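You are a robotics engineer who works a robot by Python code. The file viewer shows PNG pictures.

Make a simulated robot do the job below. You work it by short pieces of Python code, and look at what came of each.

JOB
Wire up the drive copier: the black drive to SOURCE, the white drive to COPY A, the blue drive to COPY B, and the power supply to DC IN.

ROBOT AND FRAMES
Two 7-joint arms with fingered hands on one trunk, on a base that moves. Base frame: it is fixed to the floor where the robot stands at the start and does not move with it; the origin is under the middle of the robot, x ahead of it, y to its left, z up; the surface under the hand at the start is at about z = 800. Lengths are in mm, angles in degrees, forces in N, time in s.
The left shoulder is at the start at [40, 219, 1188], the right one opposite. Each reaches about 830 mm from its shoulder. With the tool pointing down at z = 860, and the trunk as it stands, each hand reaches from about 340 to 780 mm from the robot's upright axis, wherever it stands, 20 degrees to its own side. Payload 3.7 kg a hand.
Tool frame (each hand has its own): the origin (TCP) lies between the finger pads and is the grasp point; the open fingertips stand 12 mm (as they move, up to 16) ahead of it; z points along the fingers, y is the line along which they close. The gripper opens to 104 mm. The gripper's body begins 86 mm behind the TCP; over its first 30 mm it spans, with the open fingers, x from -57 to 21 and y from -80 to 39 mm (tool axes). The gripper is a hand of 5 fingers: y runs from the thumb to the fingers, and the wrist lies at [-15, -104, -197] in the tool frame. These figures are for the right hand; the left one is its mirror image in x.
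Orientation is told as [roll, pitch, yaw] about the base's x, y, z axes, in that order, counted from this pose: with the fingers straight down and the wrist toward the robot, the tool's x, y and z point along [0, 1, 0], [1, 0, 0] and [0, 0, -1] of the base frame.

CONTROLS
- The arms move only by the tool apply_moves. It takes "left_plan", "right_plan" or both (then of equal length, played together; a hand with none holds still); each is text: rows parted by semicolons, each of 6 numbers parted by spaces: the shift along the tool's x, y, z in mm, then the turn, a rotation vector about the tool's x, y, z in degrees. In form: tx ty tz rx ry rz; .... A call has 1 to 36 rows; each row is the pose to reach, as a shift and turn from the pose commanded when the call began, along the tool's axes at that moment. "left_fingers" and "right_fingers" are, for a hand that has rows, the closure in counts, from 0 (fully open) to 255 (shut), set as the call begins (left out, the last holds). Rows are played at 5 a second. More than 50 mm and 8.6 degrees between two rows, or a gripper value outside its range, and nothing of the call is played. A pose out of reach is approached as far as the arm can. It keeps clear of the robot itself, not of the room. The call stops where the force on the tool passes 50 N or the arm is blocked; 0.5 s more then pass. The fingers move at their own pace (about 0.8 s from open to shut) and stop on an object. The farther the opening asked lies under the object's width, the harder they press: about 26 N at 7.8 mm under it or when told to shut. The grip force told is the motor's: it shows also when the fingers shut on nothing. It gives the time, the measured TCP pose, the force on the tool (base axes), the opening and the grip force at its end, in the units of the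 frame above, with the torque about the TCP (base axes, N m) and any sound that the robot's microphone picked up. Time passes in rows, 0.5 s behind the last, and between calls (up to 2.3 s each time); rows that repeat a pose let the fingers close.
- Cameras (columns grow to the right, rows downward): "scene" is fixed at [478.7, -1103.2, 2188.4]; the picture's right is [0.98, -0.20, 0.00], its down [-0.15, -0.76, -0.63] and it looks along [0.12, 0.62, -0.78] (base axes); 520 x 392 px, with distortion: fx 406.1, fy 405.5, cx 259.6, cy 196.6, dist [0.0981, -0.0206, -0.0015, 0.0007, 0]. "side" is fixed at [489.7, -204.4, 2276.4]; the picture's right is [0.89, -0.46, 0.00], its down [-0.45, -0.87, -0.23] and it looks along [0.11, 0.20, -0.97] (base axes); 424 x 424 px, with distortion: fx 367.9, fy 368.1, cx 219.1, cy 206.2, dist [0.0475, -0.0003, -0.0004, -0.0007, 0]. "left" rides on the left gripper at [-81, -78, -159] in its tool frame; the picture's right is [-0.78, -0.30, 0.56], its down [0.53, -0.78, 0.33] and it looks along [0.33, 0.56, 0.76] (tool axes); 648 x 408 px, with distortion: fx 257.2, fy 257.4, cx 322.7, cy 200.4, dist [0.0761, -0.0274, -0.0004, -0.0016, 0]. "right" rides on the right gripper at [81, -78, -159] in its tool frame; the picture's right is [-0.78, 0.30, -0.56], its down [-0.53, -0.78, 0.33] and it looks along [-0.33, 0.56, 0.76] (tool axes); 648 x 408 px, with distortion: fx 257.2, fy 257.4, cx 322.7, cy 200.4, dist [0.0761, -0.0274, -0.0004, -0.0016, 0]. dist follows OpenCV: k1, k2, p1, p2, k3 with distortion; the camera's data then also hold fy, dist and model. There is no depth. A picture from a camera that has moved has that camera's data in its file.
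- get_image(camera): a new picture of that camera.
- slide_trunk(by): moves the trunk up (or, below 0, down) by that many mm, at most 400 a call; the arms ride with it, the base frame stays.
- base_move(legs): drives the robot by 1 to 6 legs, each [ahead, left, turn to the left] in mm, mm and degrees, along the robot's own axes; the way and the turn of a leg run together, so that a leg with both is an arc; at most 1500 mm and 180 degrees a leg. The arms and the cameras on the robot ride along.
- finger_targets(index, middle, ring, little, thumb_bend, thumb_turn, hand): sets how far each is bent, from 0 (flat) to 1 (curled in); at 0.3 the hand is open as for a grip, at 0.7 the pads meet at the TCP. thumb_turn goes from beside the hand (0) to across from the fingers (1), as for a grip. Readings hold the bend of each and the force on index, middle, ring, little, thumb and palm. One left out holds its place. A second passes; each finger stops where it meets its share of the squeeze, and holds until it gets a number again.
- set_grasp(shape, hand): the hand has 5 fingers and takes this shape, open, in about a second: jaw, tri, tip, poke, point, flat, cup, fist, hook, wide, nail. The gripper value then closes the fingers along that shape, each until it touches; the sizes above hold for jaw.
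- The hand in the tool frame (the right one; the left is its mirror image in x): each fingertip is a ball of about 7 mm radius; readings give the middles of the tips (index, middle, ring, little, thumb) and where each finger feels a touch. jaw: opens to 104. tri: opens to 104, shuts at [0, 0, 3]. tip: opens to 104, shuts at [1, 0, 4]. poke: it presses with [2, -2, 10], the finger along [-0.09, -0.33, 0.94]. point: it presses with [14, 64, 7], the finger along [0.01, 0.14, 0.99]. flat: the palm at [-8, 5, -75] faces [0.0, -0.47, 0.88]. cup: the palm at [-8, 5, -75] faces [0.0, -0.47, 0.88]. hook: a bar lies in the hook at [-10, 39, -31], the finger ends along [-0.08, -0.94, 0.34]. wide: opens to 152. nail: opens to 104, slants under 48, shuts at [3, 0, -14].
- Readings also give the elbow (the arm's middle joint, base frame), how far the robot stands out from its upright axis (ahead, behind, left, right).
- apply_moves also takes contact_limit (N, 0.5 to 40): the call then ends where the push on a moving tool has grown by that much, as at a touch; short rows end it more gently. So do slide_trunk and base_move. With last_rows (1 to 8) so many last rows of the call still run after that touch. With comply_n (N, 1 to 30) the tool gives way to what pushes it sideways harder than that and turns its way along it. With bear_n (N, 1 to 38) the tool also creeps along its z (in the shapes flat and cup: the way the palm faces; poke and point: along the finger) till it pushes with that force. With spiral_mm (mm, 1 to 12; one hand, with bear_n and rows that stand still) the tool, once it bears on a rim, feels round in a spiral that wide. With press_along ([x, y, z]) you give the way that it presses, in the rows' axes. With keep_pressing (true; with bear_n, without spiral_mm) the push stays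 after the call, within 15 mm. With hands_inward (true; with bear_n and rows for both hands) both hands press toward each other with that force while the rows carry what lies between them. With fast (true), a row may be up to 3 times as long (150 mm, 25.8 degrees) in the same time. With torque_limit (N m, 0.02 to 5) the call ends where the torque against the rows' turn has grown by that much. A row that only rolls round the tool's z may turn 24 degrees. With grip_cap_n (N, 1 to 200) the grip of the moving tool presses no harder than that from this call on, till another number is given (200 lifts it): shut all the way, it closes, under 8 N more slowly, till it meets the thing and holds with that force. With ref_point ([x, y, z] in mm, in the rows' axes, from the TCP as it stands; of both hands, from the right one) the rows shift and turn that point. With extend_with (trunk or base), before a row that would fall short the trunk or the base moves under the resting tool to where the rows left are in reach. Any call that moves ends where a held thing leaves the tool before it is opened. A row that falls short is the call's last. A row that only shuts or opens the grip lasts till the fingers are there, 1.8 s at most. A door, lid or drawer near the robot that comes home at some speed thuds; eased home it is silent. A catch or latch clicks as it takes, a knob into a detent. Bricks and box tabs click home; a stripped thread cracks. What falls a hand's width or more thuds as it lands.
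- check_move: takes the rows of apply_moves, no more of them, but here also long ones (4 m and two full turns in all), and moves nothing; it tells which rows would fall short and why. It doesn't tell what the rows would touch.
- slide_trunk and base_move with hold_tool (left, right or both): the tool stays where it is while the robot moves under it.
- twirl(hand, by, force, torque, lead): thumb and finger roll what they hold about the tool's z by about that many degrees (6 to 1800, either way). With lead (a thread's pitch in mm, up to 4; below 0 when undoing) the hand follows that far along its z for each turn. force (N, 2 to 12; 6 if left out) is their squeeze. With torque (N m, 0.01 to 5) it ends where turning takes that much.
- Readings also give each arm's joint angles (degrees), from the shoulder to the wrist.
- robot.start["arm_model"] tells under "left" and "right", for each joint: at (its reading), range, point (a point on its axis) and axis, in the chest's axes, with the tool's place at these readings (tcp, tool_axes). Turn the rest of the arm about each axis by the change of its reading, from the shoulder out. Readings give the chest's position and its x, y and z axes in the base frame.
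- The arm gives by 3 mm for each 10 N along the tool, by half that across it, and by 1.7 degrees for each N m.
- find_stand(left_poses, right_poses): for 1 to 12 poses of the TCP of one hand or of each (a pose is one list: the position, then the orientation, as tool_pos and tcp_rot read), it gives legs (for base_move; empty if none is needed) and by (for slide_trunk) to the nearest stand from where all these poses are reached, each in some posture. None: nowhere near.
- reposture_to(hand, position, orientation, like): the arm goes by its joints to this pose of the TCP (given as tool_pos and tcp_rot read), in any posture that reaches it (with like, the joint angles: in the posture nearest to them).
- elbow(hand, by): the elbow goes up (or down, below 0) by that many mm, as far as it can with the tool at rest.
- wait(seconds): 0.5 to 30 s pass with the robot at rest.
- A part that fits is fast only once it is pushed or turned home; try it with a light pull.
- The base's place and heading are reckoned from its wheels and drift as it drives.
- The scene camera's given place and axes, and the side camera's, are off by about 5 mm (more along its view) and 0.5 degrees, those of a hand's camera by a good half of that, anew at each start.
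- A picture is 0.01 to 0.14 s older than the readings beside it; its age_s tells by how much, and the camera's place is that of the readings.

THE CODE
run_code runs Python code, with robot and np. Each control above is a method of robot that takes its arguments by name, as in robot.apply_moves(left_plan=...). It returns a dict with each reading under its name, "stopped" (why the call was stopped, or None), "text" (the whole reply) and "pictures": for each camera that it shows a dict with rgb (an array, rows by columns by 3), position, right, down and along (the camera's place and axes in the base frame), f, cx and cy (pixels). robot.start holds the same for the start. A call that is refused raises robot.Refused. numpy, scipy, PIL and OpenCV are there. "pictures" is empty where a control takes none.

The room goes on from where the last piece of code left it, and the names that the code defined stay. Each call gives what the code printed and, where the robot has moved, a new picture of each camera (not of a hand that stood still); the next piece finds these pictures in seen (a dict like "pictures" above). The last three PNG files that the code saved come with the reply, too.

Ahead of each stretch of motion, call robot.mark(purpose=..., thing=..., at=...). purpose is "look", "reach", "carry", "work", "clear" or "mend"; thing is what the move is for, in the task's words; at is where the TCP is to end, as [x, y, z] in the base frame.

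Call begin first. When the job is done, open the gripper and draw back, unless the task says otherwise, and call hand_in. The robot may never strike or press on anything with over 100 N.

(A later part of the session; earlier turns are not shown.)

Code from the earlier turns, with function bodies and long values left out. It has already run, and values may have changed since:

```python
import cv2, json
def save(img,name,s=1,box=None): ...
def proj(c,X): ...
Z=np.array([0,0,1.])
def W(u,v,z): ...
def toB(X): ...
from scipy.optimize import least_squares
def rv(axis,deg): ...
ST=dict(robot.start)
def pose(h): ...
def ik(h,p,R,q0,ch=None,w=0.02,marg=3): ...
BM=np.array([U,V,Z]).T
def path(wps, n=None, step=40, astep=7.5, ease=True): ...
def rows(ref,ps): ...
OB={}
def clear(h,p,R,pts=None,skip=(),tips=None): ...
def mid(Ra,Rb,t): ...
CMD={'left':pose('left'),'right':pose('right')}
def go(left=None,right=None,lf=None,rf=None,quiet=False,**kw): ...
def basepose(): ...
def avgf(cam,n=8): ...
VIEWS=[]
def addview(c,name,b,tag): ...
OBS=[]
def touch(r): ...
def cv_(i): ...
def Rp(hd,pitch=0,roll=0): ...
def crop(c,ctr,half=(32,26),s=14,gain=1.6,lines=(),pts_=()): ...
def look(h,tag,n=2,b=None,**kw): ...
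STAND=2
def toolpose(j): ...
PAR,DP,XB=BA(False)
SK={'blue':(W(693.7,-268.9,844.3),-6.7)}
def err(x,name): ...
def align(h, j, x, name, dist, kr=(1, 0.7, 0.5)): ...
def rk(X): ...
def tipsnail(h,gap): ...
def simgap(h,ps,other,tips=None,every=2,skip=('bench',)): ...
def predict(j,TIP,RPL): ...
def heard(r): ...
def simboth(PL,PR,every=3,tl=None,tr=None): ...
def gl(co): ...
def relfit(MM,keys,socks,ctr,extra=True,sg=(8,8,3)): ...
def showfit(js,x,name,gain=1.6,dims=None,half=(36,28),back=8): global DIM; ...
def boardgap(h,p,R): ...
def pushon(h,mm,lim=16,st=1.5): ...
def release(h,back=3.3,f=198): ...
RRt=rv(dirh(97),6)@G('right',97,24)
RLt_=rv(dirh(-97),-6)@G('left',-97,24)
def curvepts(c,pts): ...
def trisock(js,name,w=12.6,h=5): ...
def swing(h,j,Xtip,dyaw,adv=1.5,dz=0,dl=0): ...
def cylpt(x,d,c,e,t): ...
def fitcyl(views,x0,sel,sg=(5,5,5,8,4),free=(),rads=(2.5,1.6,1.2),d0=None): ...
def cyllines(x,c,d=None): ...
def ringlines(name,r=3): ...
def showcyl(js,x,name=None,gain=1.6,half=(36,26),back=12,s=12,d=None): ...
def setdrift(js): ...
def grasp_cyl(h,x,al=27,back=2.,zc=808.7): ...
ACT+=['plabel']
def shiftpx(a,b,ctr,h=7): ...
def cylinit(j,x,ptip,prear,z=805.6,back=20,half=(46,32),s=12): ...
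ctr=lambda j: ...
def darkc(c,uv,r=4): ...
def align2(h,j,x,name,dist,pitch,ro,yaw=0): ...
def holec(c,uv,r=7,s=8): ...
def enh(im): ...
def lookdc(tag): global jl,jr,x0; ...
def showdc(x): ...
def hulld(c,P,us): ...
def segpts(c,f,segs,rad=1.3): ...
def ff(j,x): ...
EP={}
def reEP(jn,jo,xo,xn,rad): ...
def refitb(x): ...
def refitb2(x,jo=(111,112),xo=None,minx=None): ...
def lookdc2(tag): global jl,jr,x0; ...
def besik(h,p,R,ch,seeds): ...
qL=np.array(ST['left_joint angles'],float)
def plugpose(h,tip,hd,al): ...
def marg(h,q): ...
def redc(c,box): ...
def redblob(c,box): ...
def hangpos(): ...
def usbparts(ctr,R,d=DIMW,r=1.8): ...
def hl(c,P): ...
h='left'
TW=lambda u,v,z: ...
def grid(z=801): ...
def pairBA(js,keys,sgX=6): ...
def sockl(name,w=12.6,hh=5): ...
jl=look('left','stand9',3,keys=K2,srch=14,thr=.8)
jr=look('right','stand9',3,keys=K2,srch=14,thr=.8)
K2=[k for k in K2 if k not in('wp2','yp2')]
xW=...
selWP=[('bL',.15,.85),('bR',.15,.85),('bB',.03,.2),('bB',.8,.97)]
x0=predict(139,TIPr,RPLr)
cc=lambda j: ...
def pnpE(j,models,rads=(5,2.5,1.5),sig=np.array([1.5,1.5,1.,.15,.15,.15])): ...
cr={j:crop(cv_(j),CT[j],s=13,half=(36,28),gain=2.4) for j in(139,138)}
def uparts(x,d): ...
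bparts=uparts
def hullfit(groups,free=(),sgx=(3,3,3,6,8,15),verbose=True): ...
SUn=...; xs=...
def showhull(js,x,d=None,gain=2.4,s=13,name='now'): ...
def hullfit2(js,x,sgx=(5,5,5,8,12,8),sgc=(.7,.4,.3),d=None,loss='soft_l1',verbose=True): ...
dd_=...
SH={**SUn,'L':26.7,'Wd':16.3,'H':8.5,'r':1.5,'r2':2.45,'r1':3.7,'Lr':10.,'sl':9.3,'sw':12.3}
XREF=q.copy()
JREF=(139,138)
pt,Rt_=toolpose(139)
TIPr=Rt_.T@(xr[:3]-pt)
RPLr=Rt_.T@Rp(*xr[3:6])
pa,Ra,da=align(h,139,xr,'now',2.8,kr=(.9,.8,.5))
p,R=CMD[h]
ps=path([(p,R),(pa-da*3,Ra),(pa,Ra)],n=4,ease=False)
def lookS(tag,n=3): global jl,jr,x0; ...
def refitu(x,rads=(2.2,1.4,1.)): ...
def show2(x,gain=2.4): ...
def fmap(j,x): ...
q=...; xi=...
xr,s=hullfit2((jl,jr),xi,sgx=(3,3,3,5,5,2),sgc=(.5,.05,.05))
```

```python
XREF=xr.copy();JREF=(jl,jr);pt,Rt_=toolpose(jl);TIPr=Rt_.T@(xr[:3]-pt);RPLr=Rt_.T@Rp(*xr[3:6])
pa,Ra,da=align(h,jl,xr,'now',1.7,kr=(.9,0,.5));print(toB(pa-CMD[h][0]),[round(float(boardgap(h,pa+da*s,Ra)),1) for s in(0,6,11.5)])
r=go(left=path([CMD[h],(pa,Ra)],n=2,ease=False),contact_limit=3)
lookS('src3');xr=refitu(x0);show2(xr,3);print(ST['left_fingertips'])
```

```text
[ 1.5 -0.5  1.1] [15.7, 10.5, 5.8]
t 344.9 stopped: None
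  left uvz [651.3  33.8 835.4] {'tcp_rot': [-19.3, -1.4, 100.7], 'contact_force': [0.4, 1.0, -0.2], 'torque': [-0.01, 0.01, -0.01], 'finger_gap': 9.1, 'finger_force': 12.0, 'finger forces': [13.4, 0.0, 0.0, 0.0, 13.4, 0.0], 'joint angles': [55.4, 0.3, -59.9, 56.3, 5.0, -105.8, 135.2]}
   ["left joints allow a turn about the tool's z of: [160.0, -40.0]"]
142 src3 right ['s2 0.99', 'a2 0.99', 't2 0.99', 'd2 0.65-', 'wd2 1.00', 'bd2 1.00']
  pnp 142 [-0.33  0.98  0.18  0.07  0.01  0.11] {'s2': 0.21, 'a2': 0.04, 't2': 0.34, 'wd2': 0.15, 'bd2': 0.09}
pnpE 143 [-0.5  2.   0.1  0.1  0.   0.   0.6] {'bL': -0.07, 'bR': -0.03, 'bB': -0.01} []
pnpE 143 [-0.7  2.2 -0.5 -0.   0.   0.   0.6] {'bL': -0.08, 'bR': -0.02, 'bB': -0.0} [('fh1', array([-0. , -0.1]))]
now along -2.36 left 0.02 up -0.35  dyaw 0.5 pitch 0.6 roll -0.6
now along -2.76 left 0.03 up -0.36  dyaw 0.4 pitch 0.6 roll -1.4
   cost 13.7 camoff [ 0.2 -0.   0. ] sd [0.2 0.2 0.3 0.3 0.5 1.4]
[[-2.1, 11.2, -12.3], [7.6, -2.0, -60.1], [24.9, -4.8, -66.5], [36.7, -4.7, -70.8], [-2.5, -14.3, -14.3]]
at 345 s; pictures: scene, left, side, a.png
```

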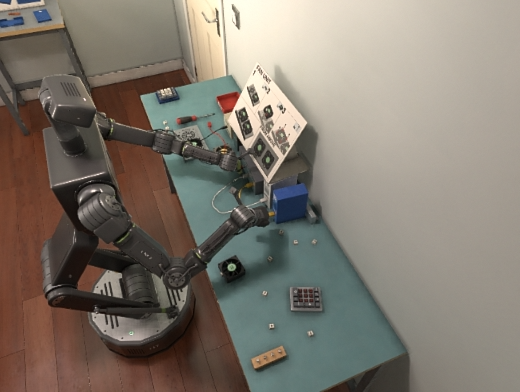

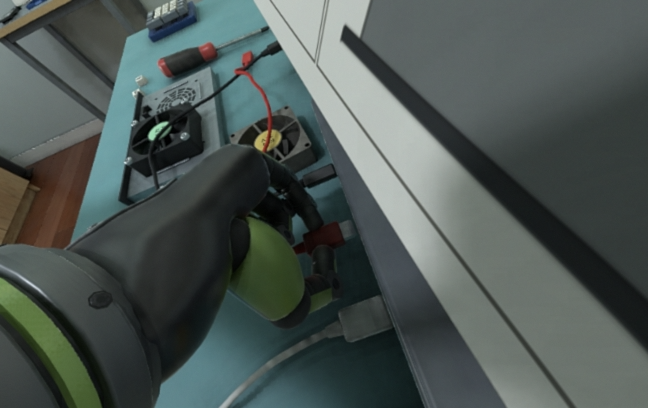

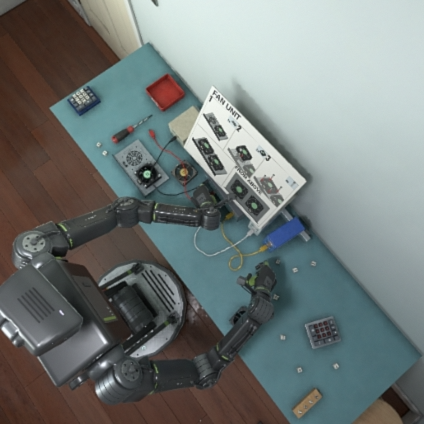

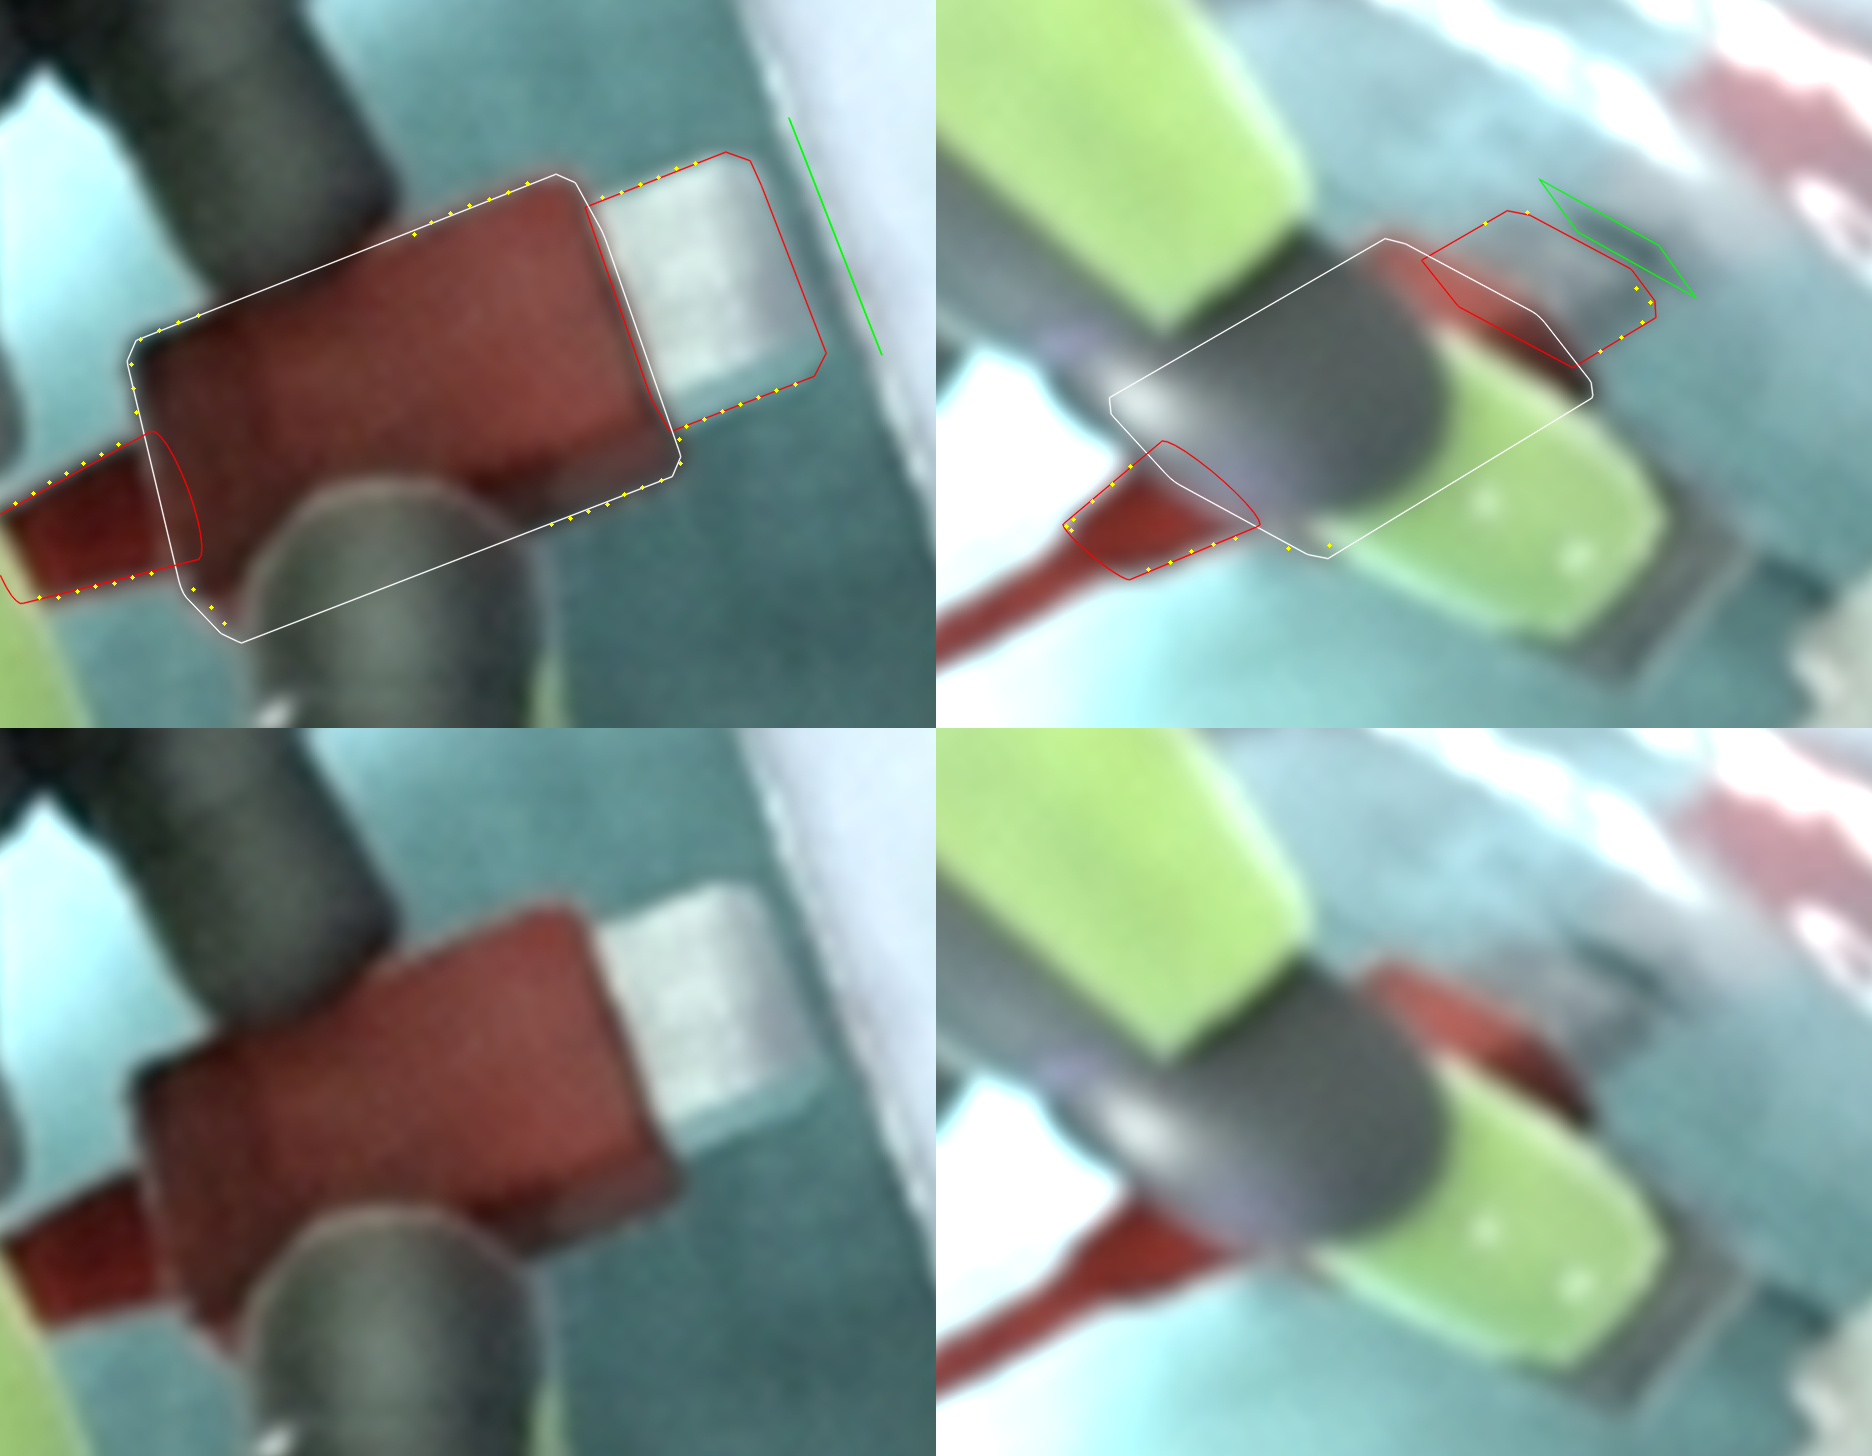

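```python
p,R=CMD[h];ps=[(p+da*s+Z*.4,R) for s in np.arange(1,8.6,1.25)]
robot.mark(purpose='work',thing='red cable plug into SOURCE',at=[float(v) for v in ps[-1][0]+da*5])
r=go(left=ps,contact_limit=7);print(heard(r))
lookS('src4');show2(x0,3)
```

```text
t 346.6 stopped: None
  left uvz [658.7  33.8 836.8] {'tcp_rot': [-19.3, -1.5, 100.6], 'contact_force': [-5.7, 0.0, 0.0], 'torque': [0.05, -0.08, 0.0], 'finger_gap': 9.0, 'finger_force': 25.8, 'finger forces': [24.2, 0.0, 0.0, 0.1, 23.4, 0.0], 'joint angles': [56.5, -0.9, -59.6, 52.8, 5.0, -104.2, 134.6]}
   ["left joints allow a turn about the tool's z of: [150.0, -30.0]"]
[]
144 src4 right ['s2 0.64-', 'a2 0.94', 't2 0.96', 'wd2 0.99', 'bd2 0.99']
  pnp 144 [-0.34  1.11  0.34  0.01 -0.01  0.11] {'a2': 0.26, 't2': 0.27, 'wd2': 0.13, 'bd2': 0.11}
pnpE 145 [-0.2  1.   0.   0.   0.  -0.   0.7] {'bL': 0.2, 'bR': -0.02, 'bB': -0.01} []
pnpE 145 [-0.2  1.   0.   0.   0.  -0.   0.7] {'bL': 0.2, 'bR': -0.02, 'bB': -0.0} [('fh1', array([-0., -0.]))]
now along 5.64 left -0.05 up 2.39  dyaw 0.6 pitch 0.7 roll -0.6
at 347 s; pictures: scene, left, side, a.png
```

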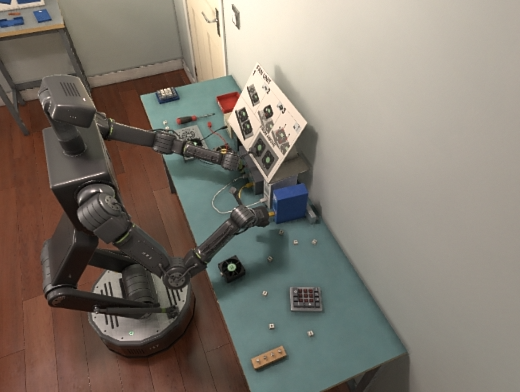

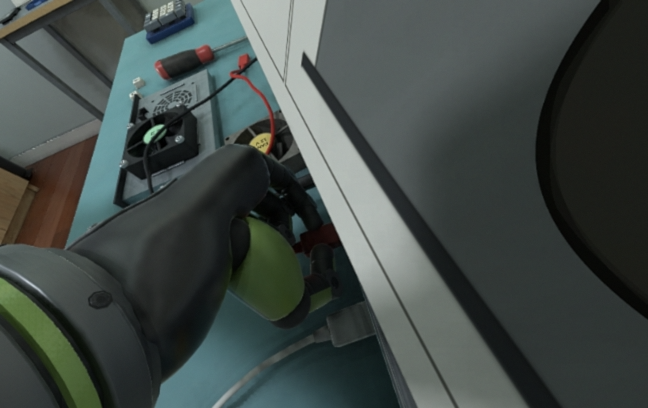

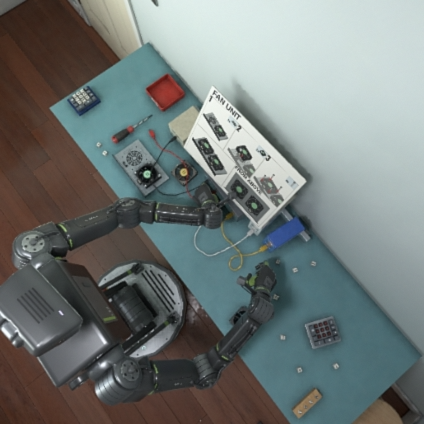

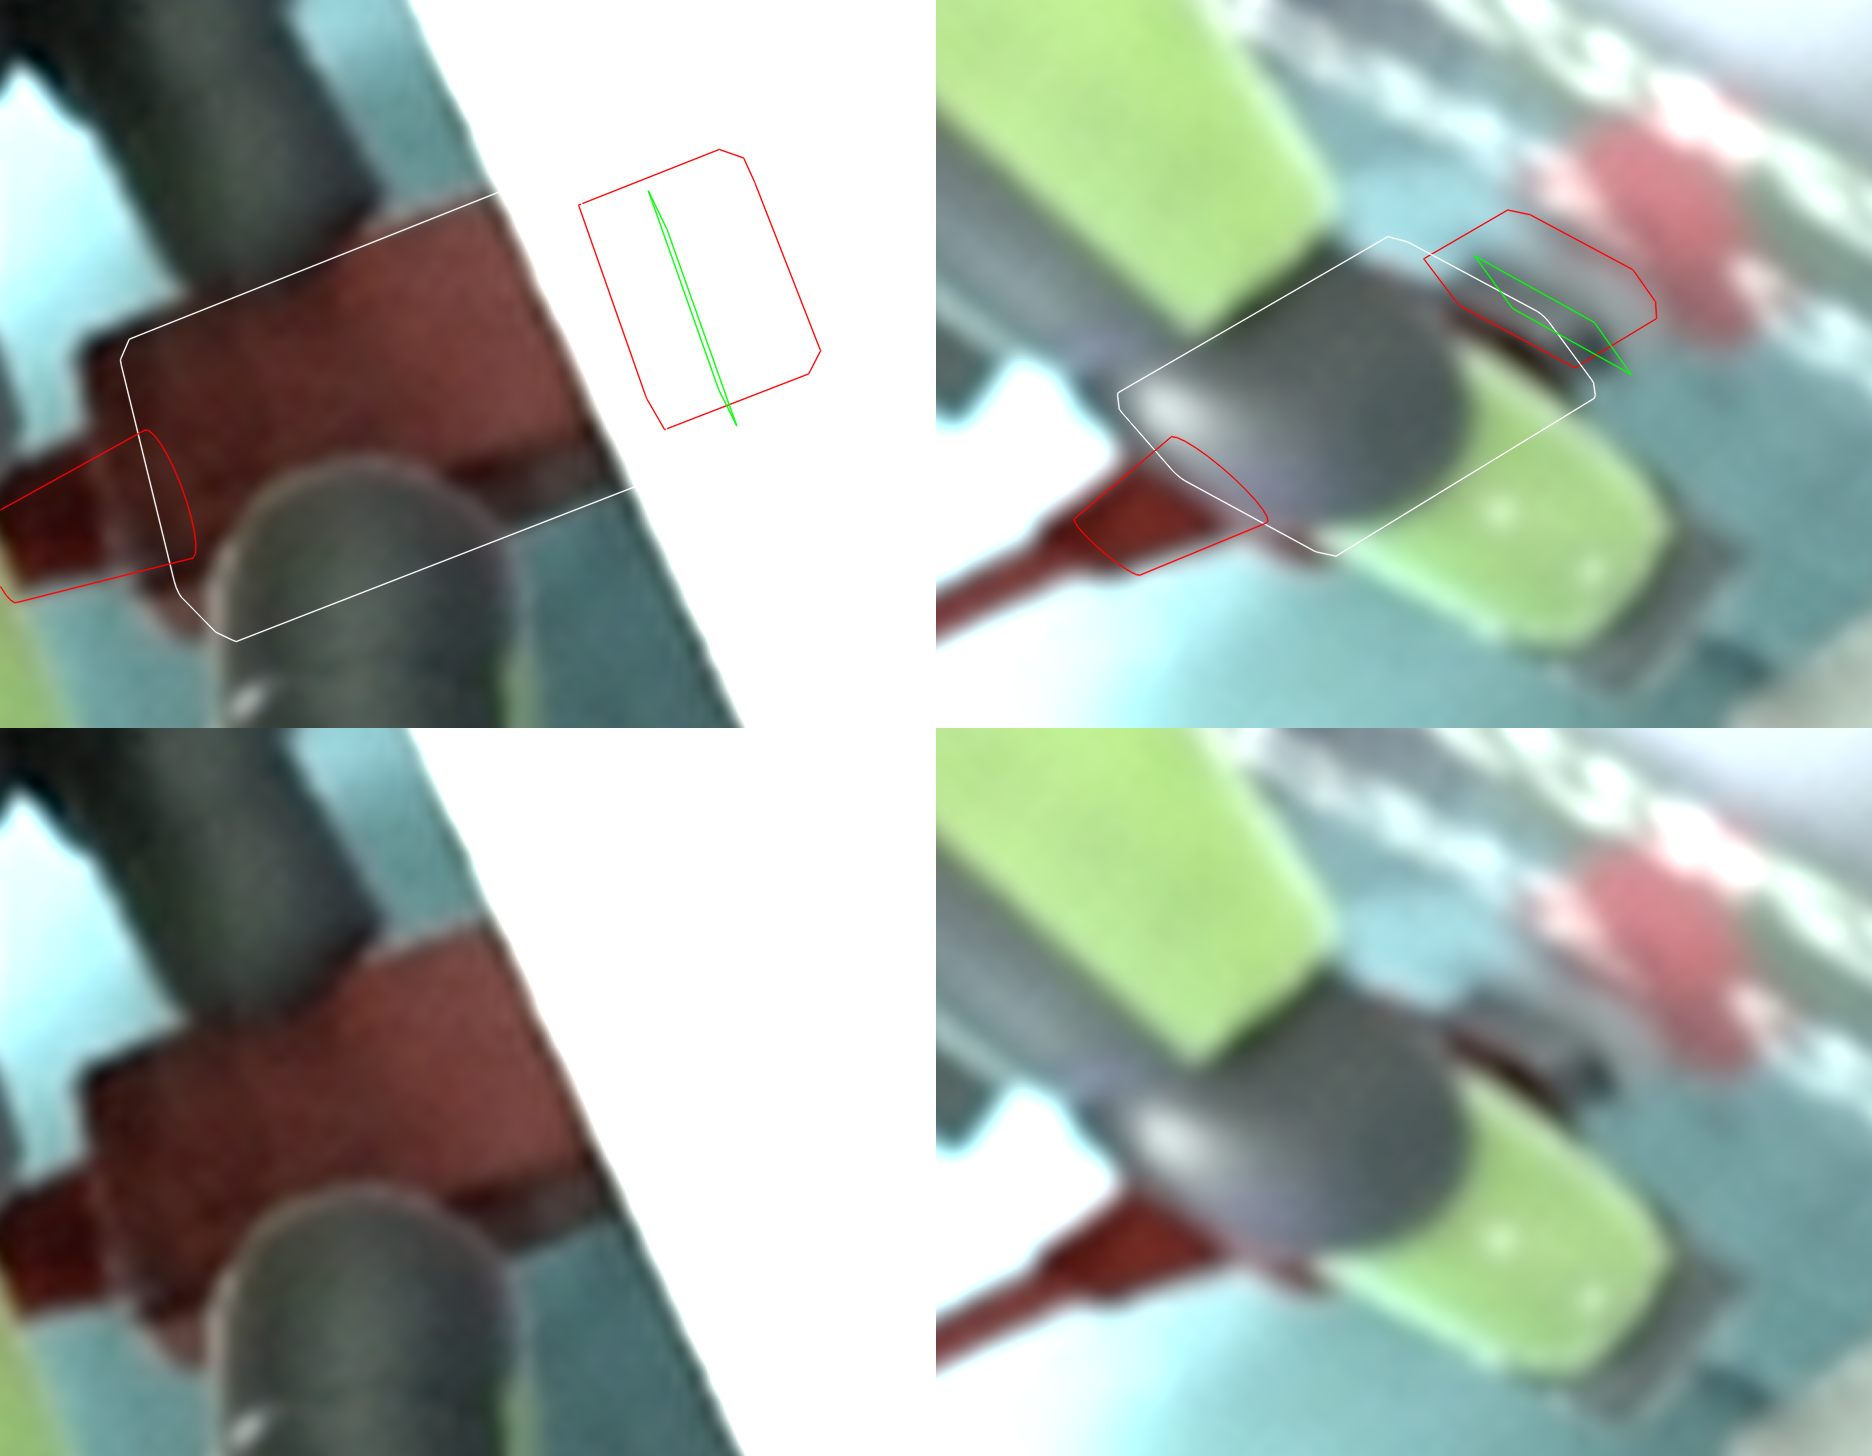

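```python
EP[jl]=segpts(cv_(jl),fmap(jl,x0),[('b',(95,350),(180,305)),('b',(385,225),(475,195)),('b',(540,525),(605,500)),('b',(78,365),(88,410)),('b',(140,600),(175,630)),('r',(5,470),(75,440)),('r',(30,588),(110,575))],rad=1.)
EP[jr]=segpts(cv_(jr),fmap(jr,x0),[('b',(330,545),(370,563)),('b',(440,268),(490,288)),('b',(600,330),(640,380)),('r',(115,535),(180,470)),('r',(190,570),(285,535))],rad=.9)
xi=x0.copy();xi[:3]-=da*2.3+Z*2;xr,s=hullfit2((jl,jr),xi,sgx=(3,.7,.7,5,5,2),sgc=(.5,.3,.05));show2(xr,3);print(touch(r),r['left_fingertips'],boardgap(h,rk(toolpose(jl)[0]),pose(h)[1]))
```

```text
now along 3.66 left 0.07 up 0.16  dyaw 0.8 pitch -3.3 roll 0.1
   cost 15.3 camoff [-0.4  0.8  0. ] sd [0.2 0.5 0.4 0.6 0.8 1.7]
['left_touch: [[-1.9, 6.4, -10.4], -, -, -, [0.2, -9.9, -10.7]]'] [[-2.3, 11.2, -12.9], [7.5, -2.0, -59.0], [24.9, -4.8, -66.5], [36.7, -4.7, -70.8], [-1.8, -14.4, -14.6]] 10.7474383710728
at 347 s; pictures: a.png
```

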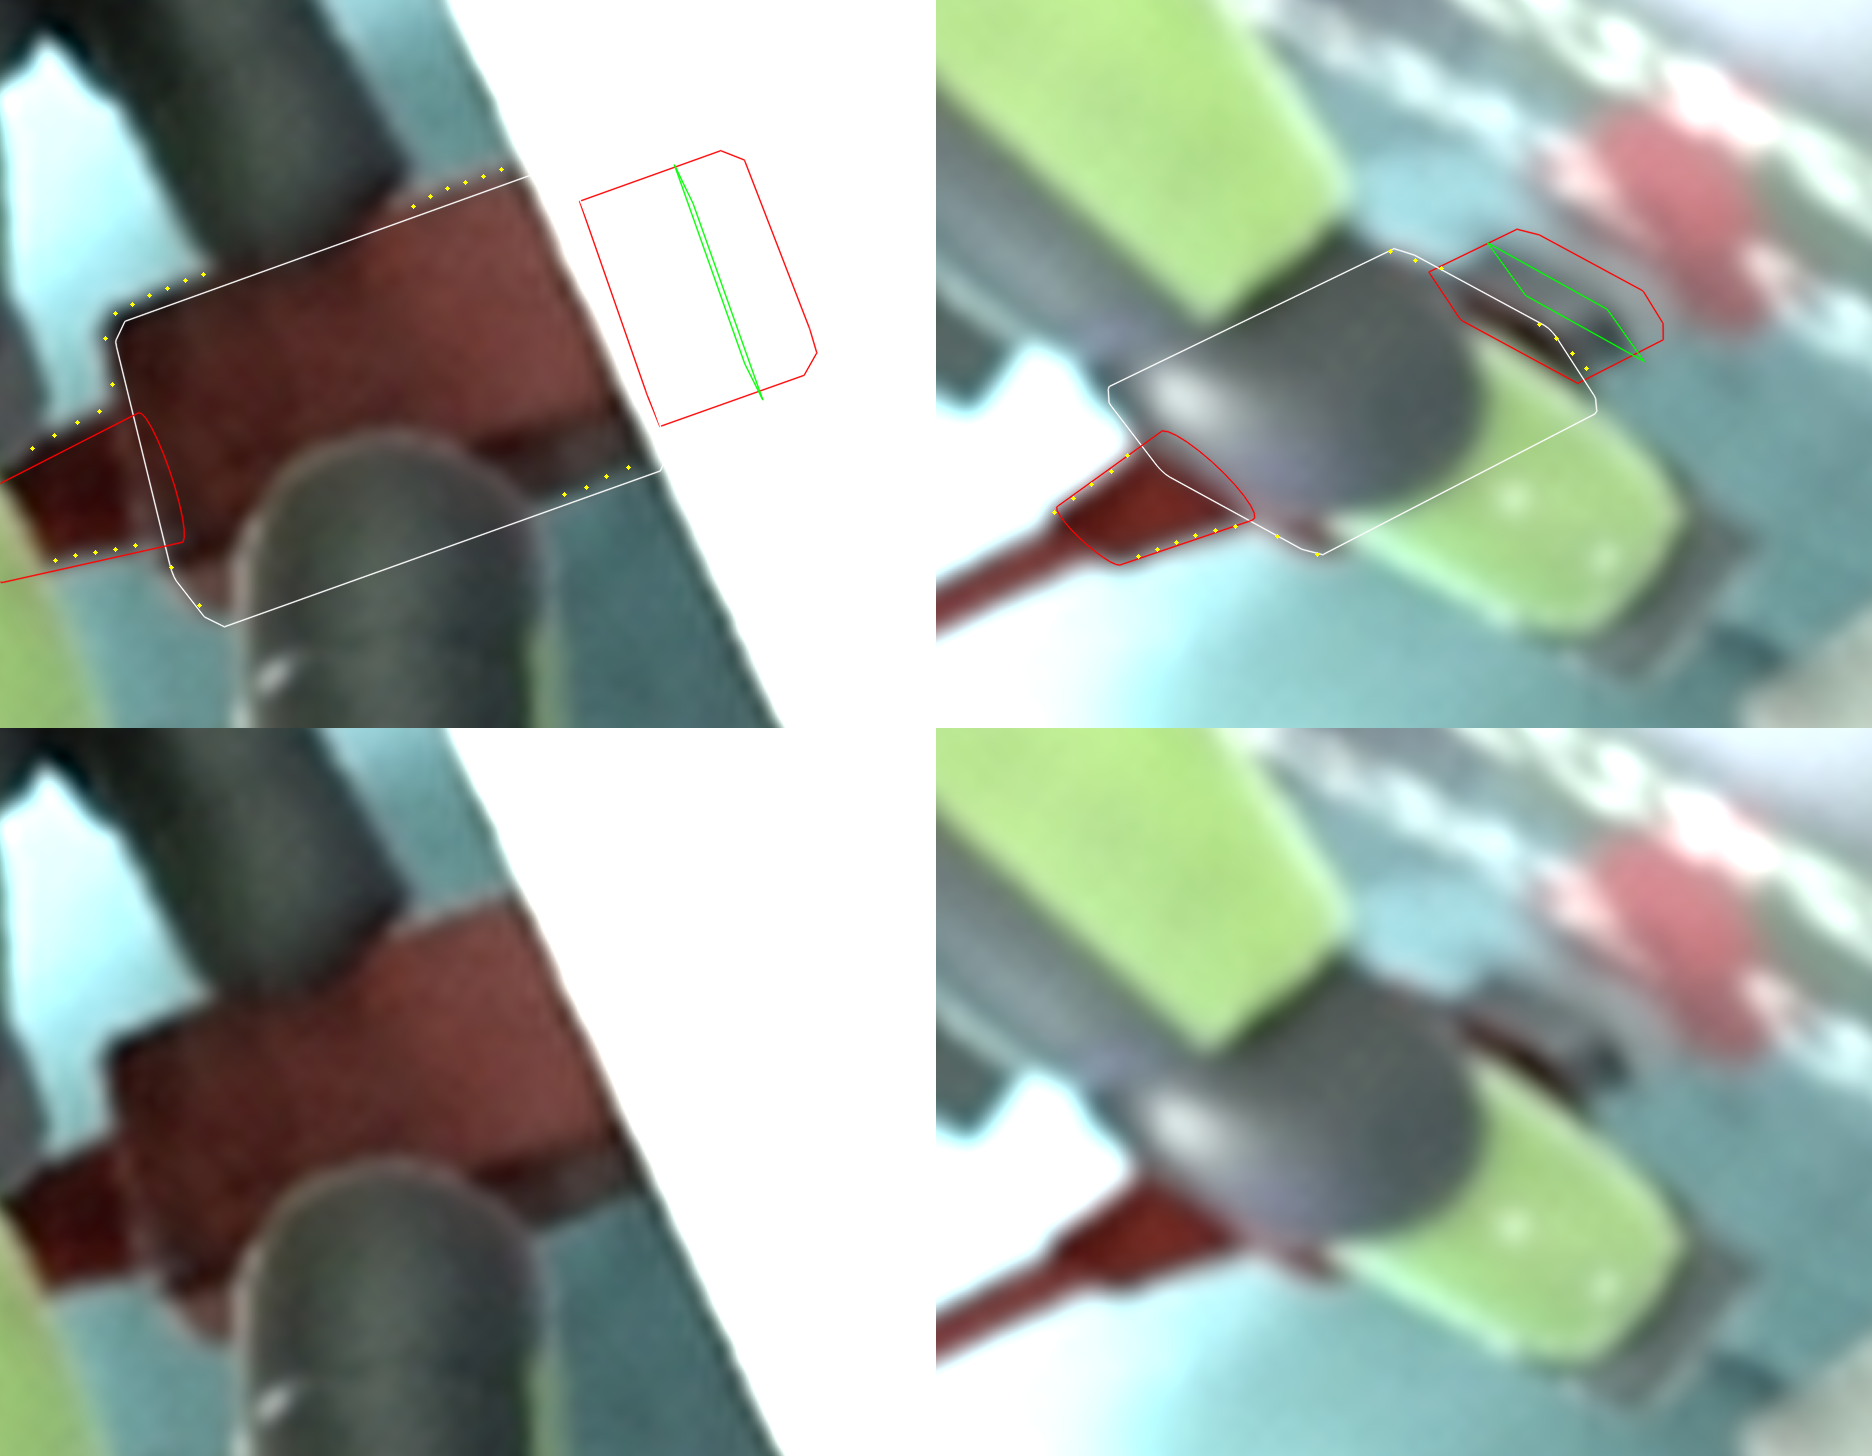

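```python
p,R=CMD[h];pv=np.array([-1,-1.5,-11.]);rr=lambda t:R@rv([0,1,0],-4*t)
print(toB(R@np.array([0,0,1.])),toB(rr(1)@np.array([0,0,1.])))
assert (rr(1)[:,2]@da)>(R[:,2]@da)
ps=[(p+R@pv-rr(t)@pv-Z*1.4*t+da*1.0*t,rr(t)) for t in(.33,.67,1)]
r=go(left=ps,contact_limit=8);print(heard(r))
if not r['stopped']: r=pushon(h,7.5,lim=12)
jr=look('right','src5',4,keys=K2,thr=.85)
save(np.hstack([crop(cv_(j),proj(cv_(j),SK['now'][0]-da*10),s=13,half=(36,28),gain=2.2,lines=sockl('now'))[0] for j in(144,jr)]),'a.png')
```

```text
[ 0.3  0.  -0.9] [ 0.4  0.  -0.9]
t 348.1 stopped: None
  left uvz [660.2  33.8 833.8] {'tcp_rot': [-22.8, -1.6, 100.8], 'contact_force': [-6.1, 1.4, 1.1], 'torque': [0.01, -0.11, 0.01], 'finger_gap': 9.5, 'finger_force': 26.1, 'finger forces': [25.9, 0.0, 0.0, 0.0, 23.6, 0.0], 'joint angles': [55.1, 0.0, -60.4, 55.4, 3.0, -103.2, 137.4]}
   ["left joints allow a turn about the tool's z of: [240.0, -50.0]"]
[]
[665.   33.3 834.1] F along -10.9 left 0.8 up -0.1 [0.02, -0.16, 0.02] [26.4, 0.1, 0.1, 0.0, 25.7, 0.1] ['heard: snap'] None ['left_touch: [[-2.5, 8.0, -12.8], -, -, -, [-1.9, -9.3, -14.1]]']
146 src5 right ['a2 0.77-', 't2 0.95', 'wd2 0.98', 'bd2 0.99']
  pnp 146 [-1.23  0.71  1.01  0.07  0.02  0.22] {'t2': 0.04, 'wd2': 0.16, 'bd2': 0.12}
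at 350 s; pictures: scene, left, side, a.png
```

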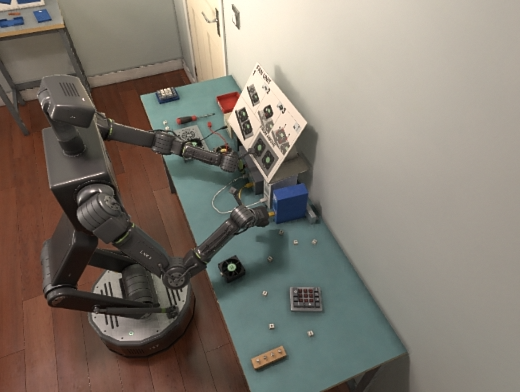

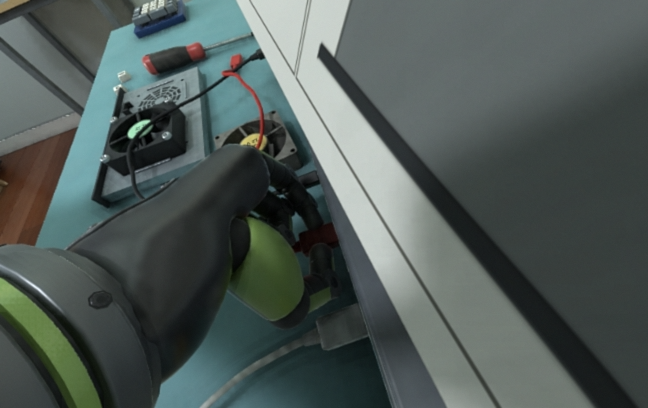

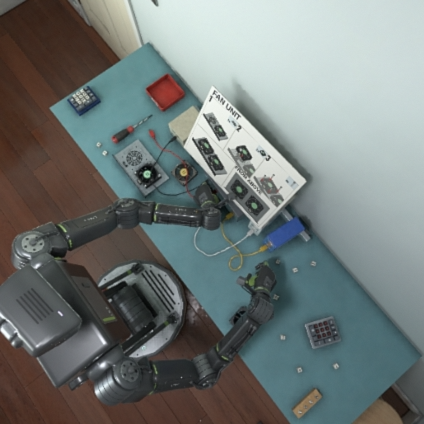

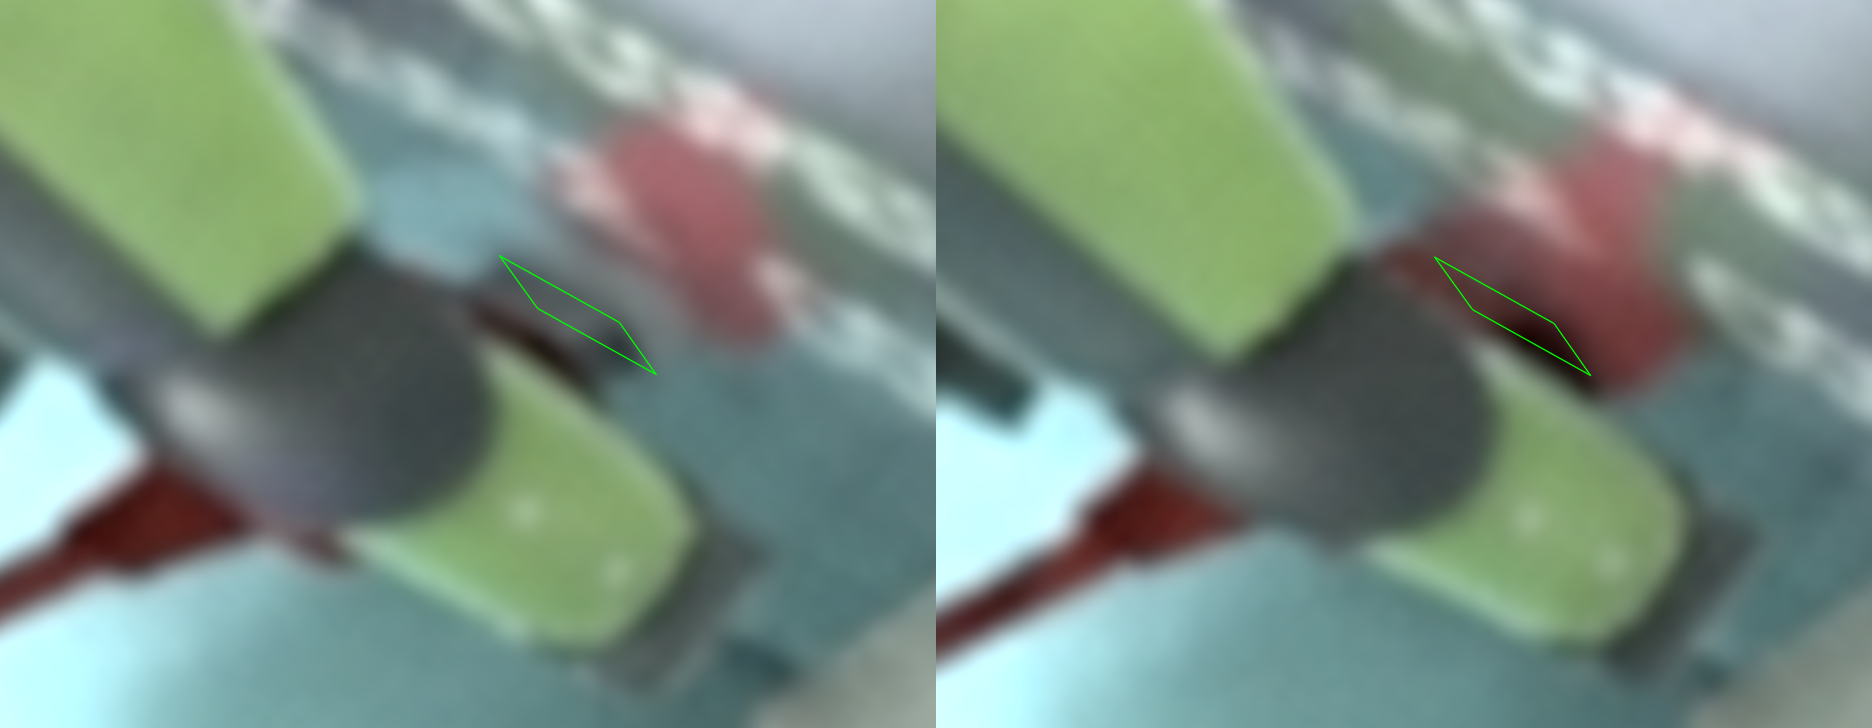

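```python
OB['rplugA']=(W(666,26,845),BM,np.array([20,9,6.]))
p,R=CMD['left'];p1=p-da*3.3;pr,Rr=CMD['right']
LT=(W(562,160,925),RLt_);RT=(W(535,-200,945),RRt)
PL=[(p1-da*6+Z*3,R)]+path([(p1-da*6+Z*3,R),(p1-da*16+Z*11,R),(p1-da*45+Z*55,mid(R,RLt_,.05)),(W(580,85,915),mid(R,RLt_,.5)),LT])
PR=path([(pr,Rr),RT],n=len(PL));print(len(PL))
simboth(PL,PR,2,tipsnail('left',23),tipsnail('right',22));print([round(float(boardgap('left',*q))) for q in PL])
print(robot.check_move(left_plan=rows(CMD['left'],PL),right_plan=rows(CMD['right'],PR))['text'][:100])
dB=W(60,312,0)-basepose()[0]
for hh,T_,q0 in(('left',LT,qL),('right',RT,qL)):
    q,e,pts=ik(hh,T_[0],T_[1],q0);print(hh,q.round(),[clear(hh,T_[0]+dB*t,T_[1],pts+dB*t,('bench',),tipsnail(hh,23))[:2] for t in(0,.2,.4,.6,.8,1)])
```

```text
17
r 0 [ 579. -299.  914.] [ 31.  29. -10.  94.  51. -85.  19.] err0 ('ycoil', np.float64(56.8), 12) other None
r 2 [ 573. -286.  918.] [ 31.  29. -11.  97.  50. -86.  21.] err0 ('ycoil', np.float64(53.3), 12) other None
r 4 [ 567. -273.  922.] [ 31.  28. -12.  99.  49. -87.  23.] err0 ('ycoil', np.float64(53.3), 12) other None
r 6 [ 562. -260.  926.] [ 31.  27. -12. 101.  48. -88.  25.] err0 ('ycoil', np.float64(56.6), 12) other None
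r 8 [ 556. -247.  930.] [ 31.  26. -13. 103.  47. -89.  27.] err0 ('ycoil', np.float64(57.2), 21) other None
r 10 [ 550. -234.  934.] [ 31.  25. -14. 105.  46. -90.  30.] err0 ('ycoil', np.float64(59.8), 21) other None
r 12 [ 545. -222.  938.] [ 31.  24. -15. 107.  45. -91.  32.] err0 ('ycoil', np.float64(63.9), 21) other None
r 14 [ 539. -209.  942.] [ 31.  23. -17. 109.  44. -92.  34.] err0 ('ycoil', np.float64(67.9), 21) other None
r 16 [ 535. -200.  945.] [ 31.  23. -17. 110.  43. -93.  35.] err0 ('ycoil', np.float64(70.7), 21) other None
l 0 [660.  34. 837.] [  55.   -0.  -60.   55.    3. -103.  137.] err0 ('rplugA', np.float64(-6.1), 28) other 179
l 2 [623.  36. 887.] [  63.   11.  -75.   77.   22. -112.  145.] err0 ('copier', np.float64(43.4), 12) other 156
l 4 [603.  45. 902.] [  63.   21.  -75.   93.   24. -109.  138.] err0 ('copier', np.float64(62.5), 12) other 177
l 6 [590.  62. 909.] [  63.   31.  -76.  103.   26. -100.  128.] err0 ('copier', np.float64(72.2), 12) other 208
l 8 [582.  81. 914.] [ 63.  41. -75. 109.  30. -88. 117.] err0 ('board', np.float64(75.1), 15) other 222
l 10 [574. 100. 918.] [ 63.  50. -74. 112.  37. -74. 102.] err0 ('board', np.float64(74.1), 15) other 241
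l 12 [567. 121. 922.] [ 64.  57. -74. 110.  49. -60.  83.] err0 ('board', np.float64(72.2), 11) other 266
l 14 [563. 144. 924.] [ 65.  61. -73. 104.  67. -50.  57.] err0 ('board', np.float64(66.7), 7) other 294
l 16 [562. 160. 925.] [ 64.  62. -72.  98.  81. -49.  35.] err0 ('board', np.float64(58.6), 3) other 315
[22, 45, 83, 104, 121, 136, 149, 160, 170, 180, 189, 197, 203, 206, 207, 206, 205]
every row is in reach
left fingertips at the last pose, as now bent (base frame): [[533.0, 267.0, 93
left [ 63.  62. -70.  98.  81. -50.  35.] [('board', np.float64(58.6)), ('board', np.float64(71.9)), ('pfan', np.float64(94.7)), ('driver', np.float64(96.7)), ('driver', np.float64(92.7)), ('driver', np.float64(106.8))]
right [ 68.  52. -75. 110.  64. -56.  62.] [('ycoil', np.float64(70.7)), ('ycoil', np.float64(77.6)), ('board', np.float64(100.6)), ('board', np.float64(92.0)), ('board', np.float64(83.3)), ('board', np.float64(74.6))]
at 350 s; pictures: scene, side
```

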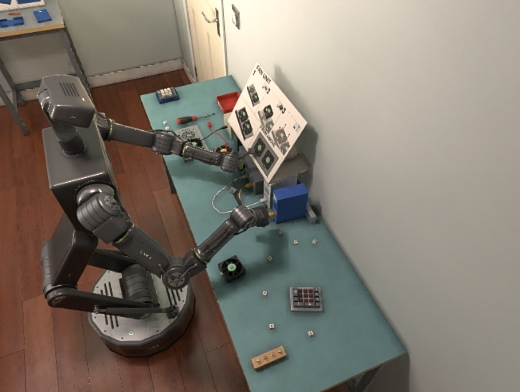

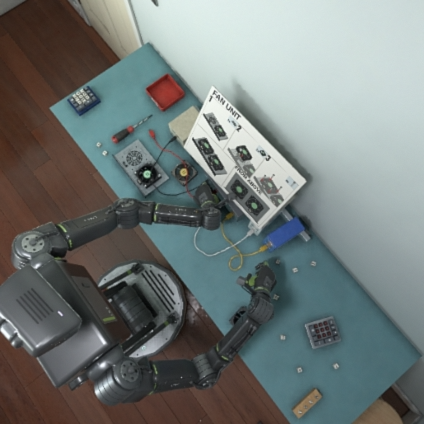

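```python
robot.mark(purpose='clear',thing='red cable plug in SOURCE',at=[float(v) for v in LT[0]])
r=release('left',f=192)
r=go(left=PL,right=PR,rf=182);print(heard(r))
jl=look('left','after_src',4,keys=K2+ACT,thr=.85);jr=look('right','after_src',4,keys=K2+ACT,thr=.85)
save(np.vstack([cv2.resize(cv_(j)['rgb'],None,fx=2,fy=2,interpolation=cv2.INTER_CUBIC) for j in(jl,jr)]),'a.png')
```

```text
relaxed [-4.4, 1.3, 1.4]
25.9 [-0.4, 0.7, -0.1] ['left_touch: [-, -, -, -, [-0.1, -51.2, -19.1]]'] []
t 357.3 stopped: None
  left uvz [561.3 160.4 924.5] {'tcp_rot': [-24.1, 6.0, 4.0], 'contact_force': [-0.1, 1.0, -0.2], 'torque': [-0.01, 0.0, 0.0], 'finger_gap': 26.5, 'finger_force': 0.1, 'finger forces': [0.0, 0.0, 0.0, 0.0, 0.0, 0.0], 'joint angles': [49.0, 58.5, -50.4, 99.2, 75.4, -58.1, 33.6]}
  right uvz [ 535.3 -199.6  946. ] {'tcp_rot': [23.9, 5.9, 17.9], 'contact_force': [0.4, -0.4, 0.5], 'torque': [0.01, -0.02, 0.0], 'finger_gap': 29.2, 'finger_force': 0.0, 'finger forces': [0.0, 0.0, 0.0, 0.0, 0.1, 0.0], 'joint angles': [30.9, 23.1, -17.2, 111.3, 43.0, -92.7, 35.5]}
   ["left joints allow a turn about the tool's z of: [110.0, -160.0]", "right joints allow a turn about the tool's z of: [140.0, -190.0]"]
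[]
147 after_src left ['s2 0.90', 'a2 0.95', 't2 0.93', 'd2 0.93', 'wd2 0.85-', 'k8 0.87', 'pfan 0.98']
  pnp 147 [-0.15 -0.13  0.71  0.06 -0.03  0.31] {'s2': 0.16, 'a2': 0.23, 't2': 0.15, 'd2': 0.05, 'k8': 0.83, 'pfan': 0.16}
148 after_src right ['s2 0.89', 'a2 0.89', 't2 0.94', 'd2 0.96', 'wd2 0.80-', 'k5 0.97', 'ofan 0.93', 'kdata 0.99']
  pnp 148 [ 0.22  1.57 -1.04 -0.02 -0.11  0.34] {'s2': 0.34, 'a2': 0.14, 't2': 0.21, 'd2': 0.32, 'k5': 0.22, 'ofan': 0.77, 'kdata': 0.05}
at 357 s; pictures: scene, right, left, side, a.png
```

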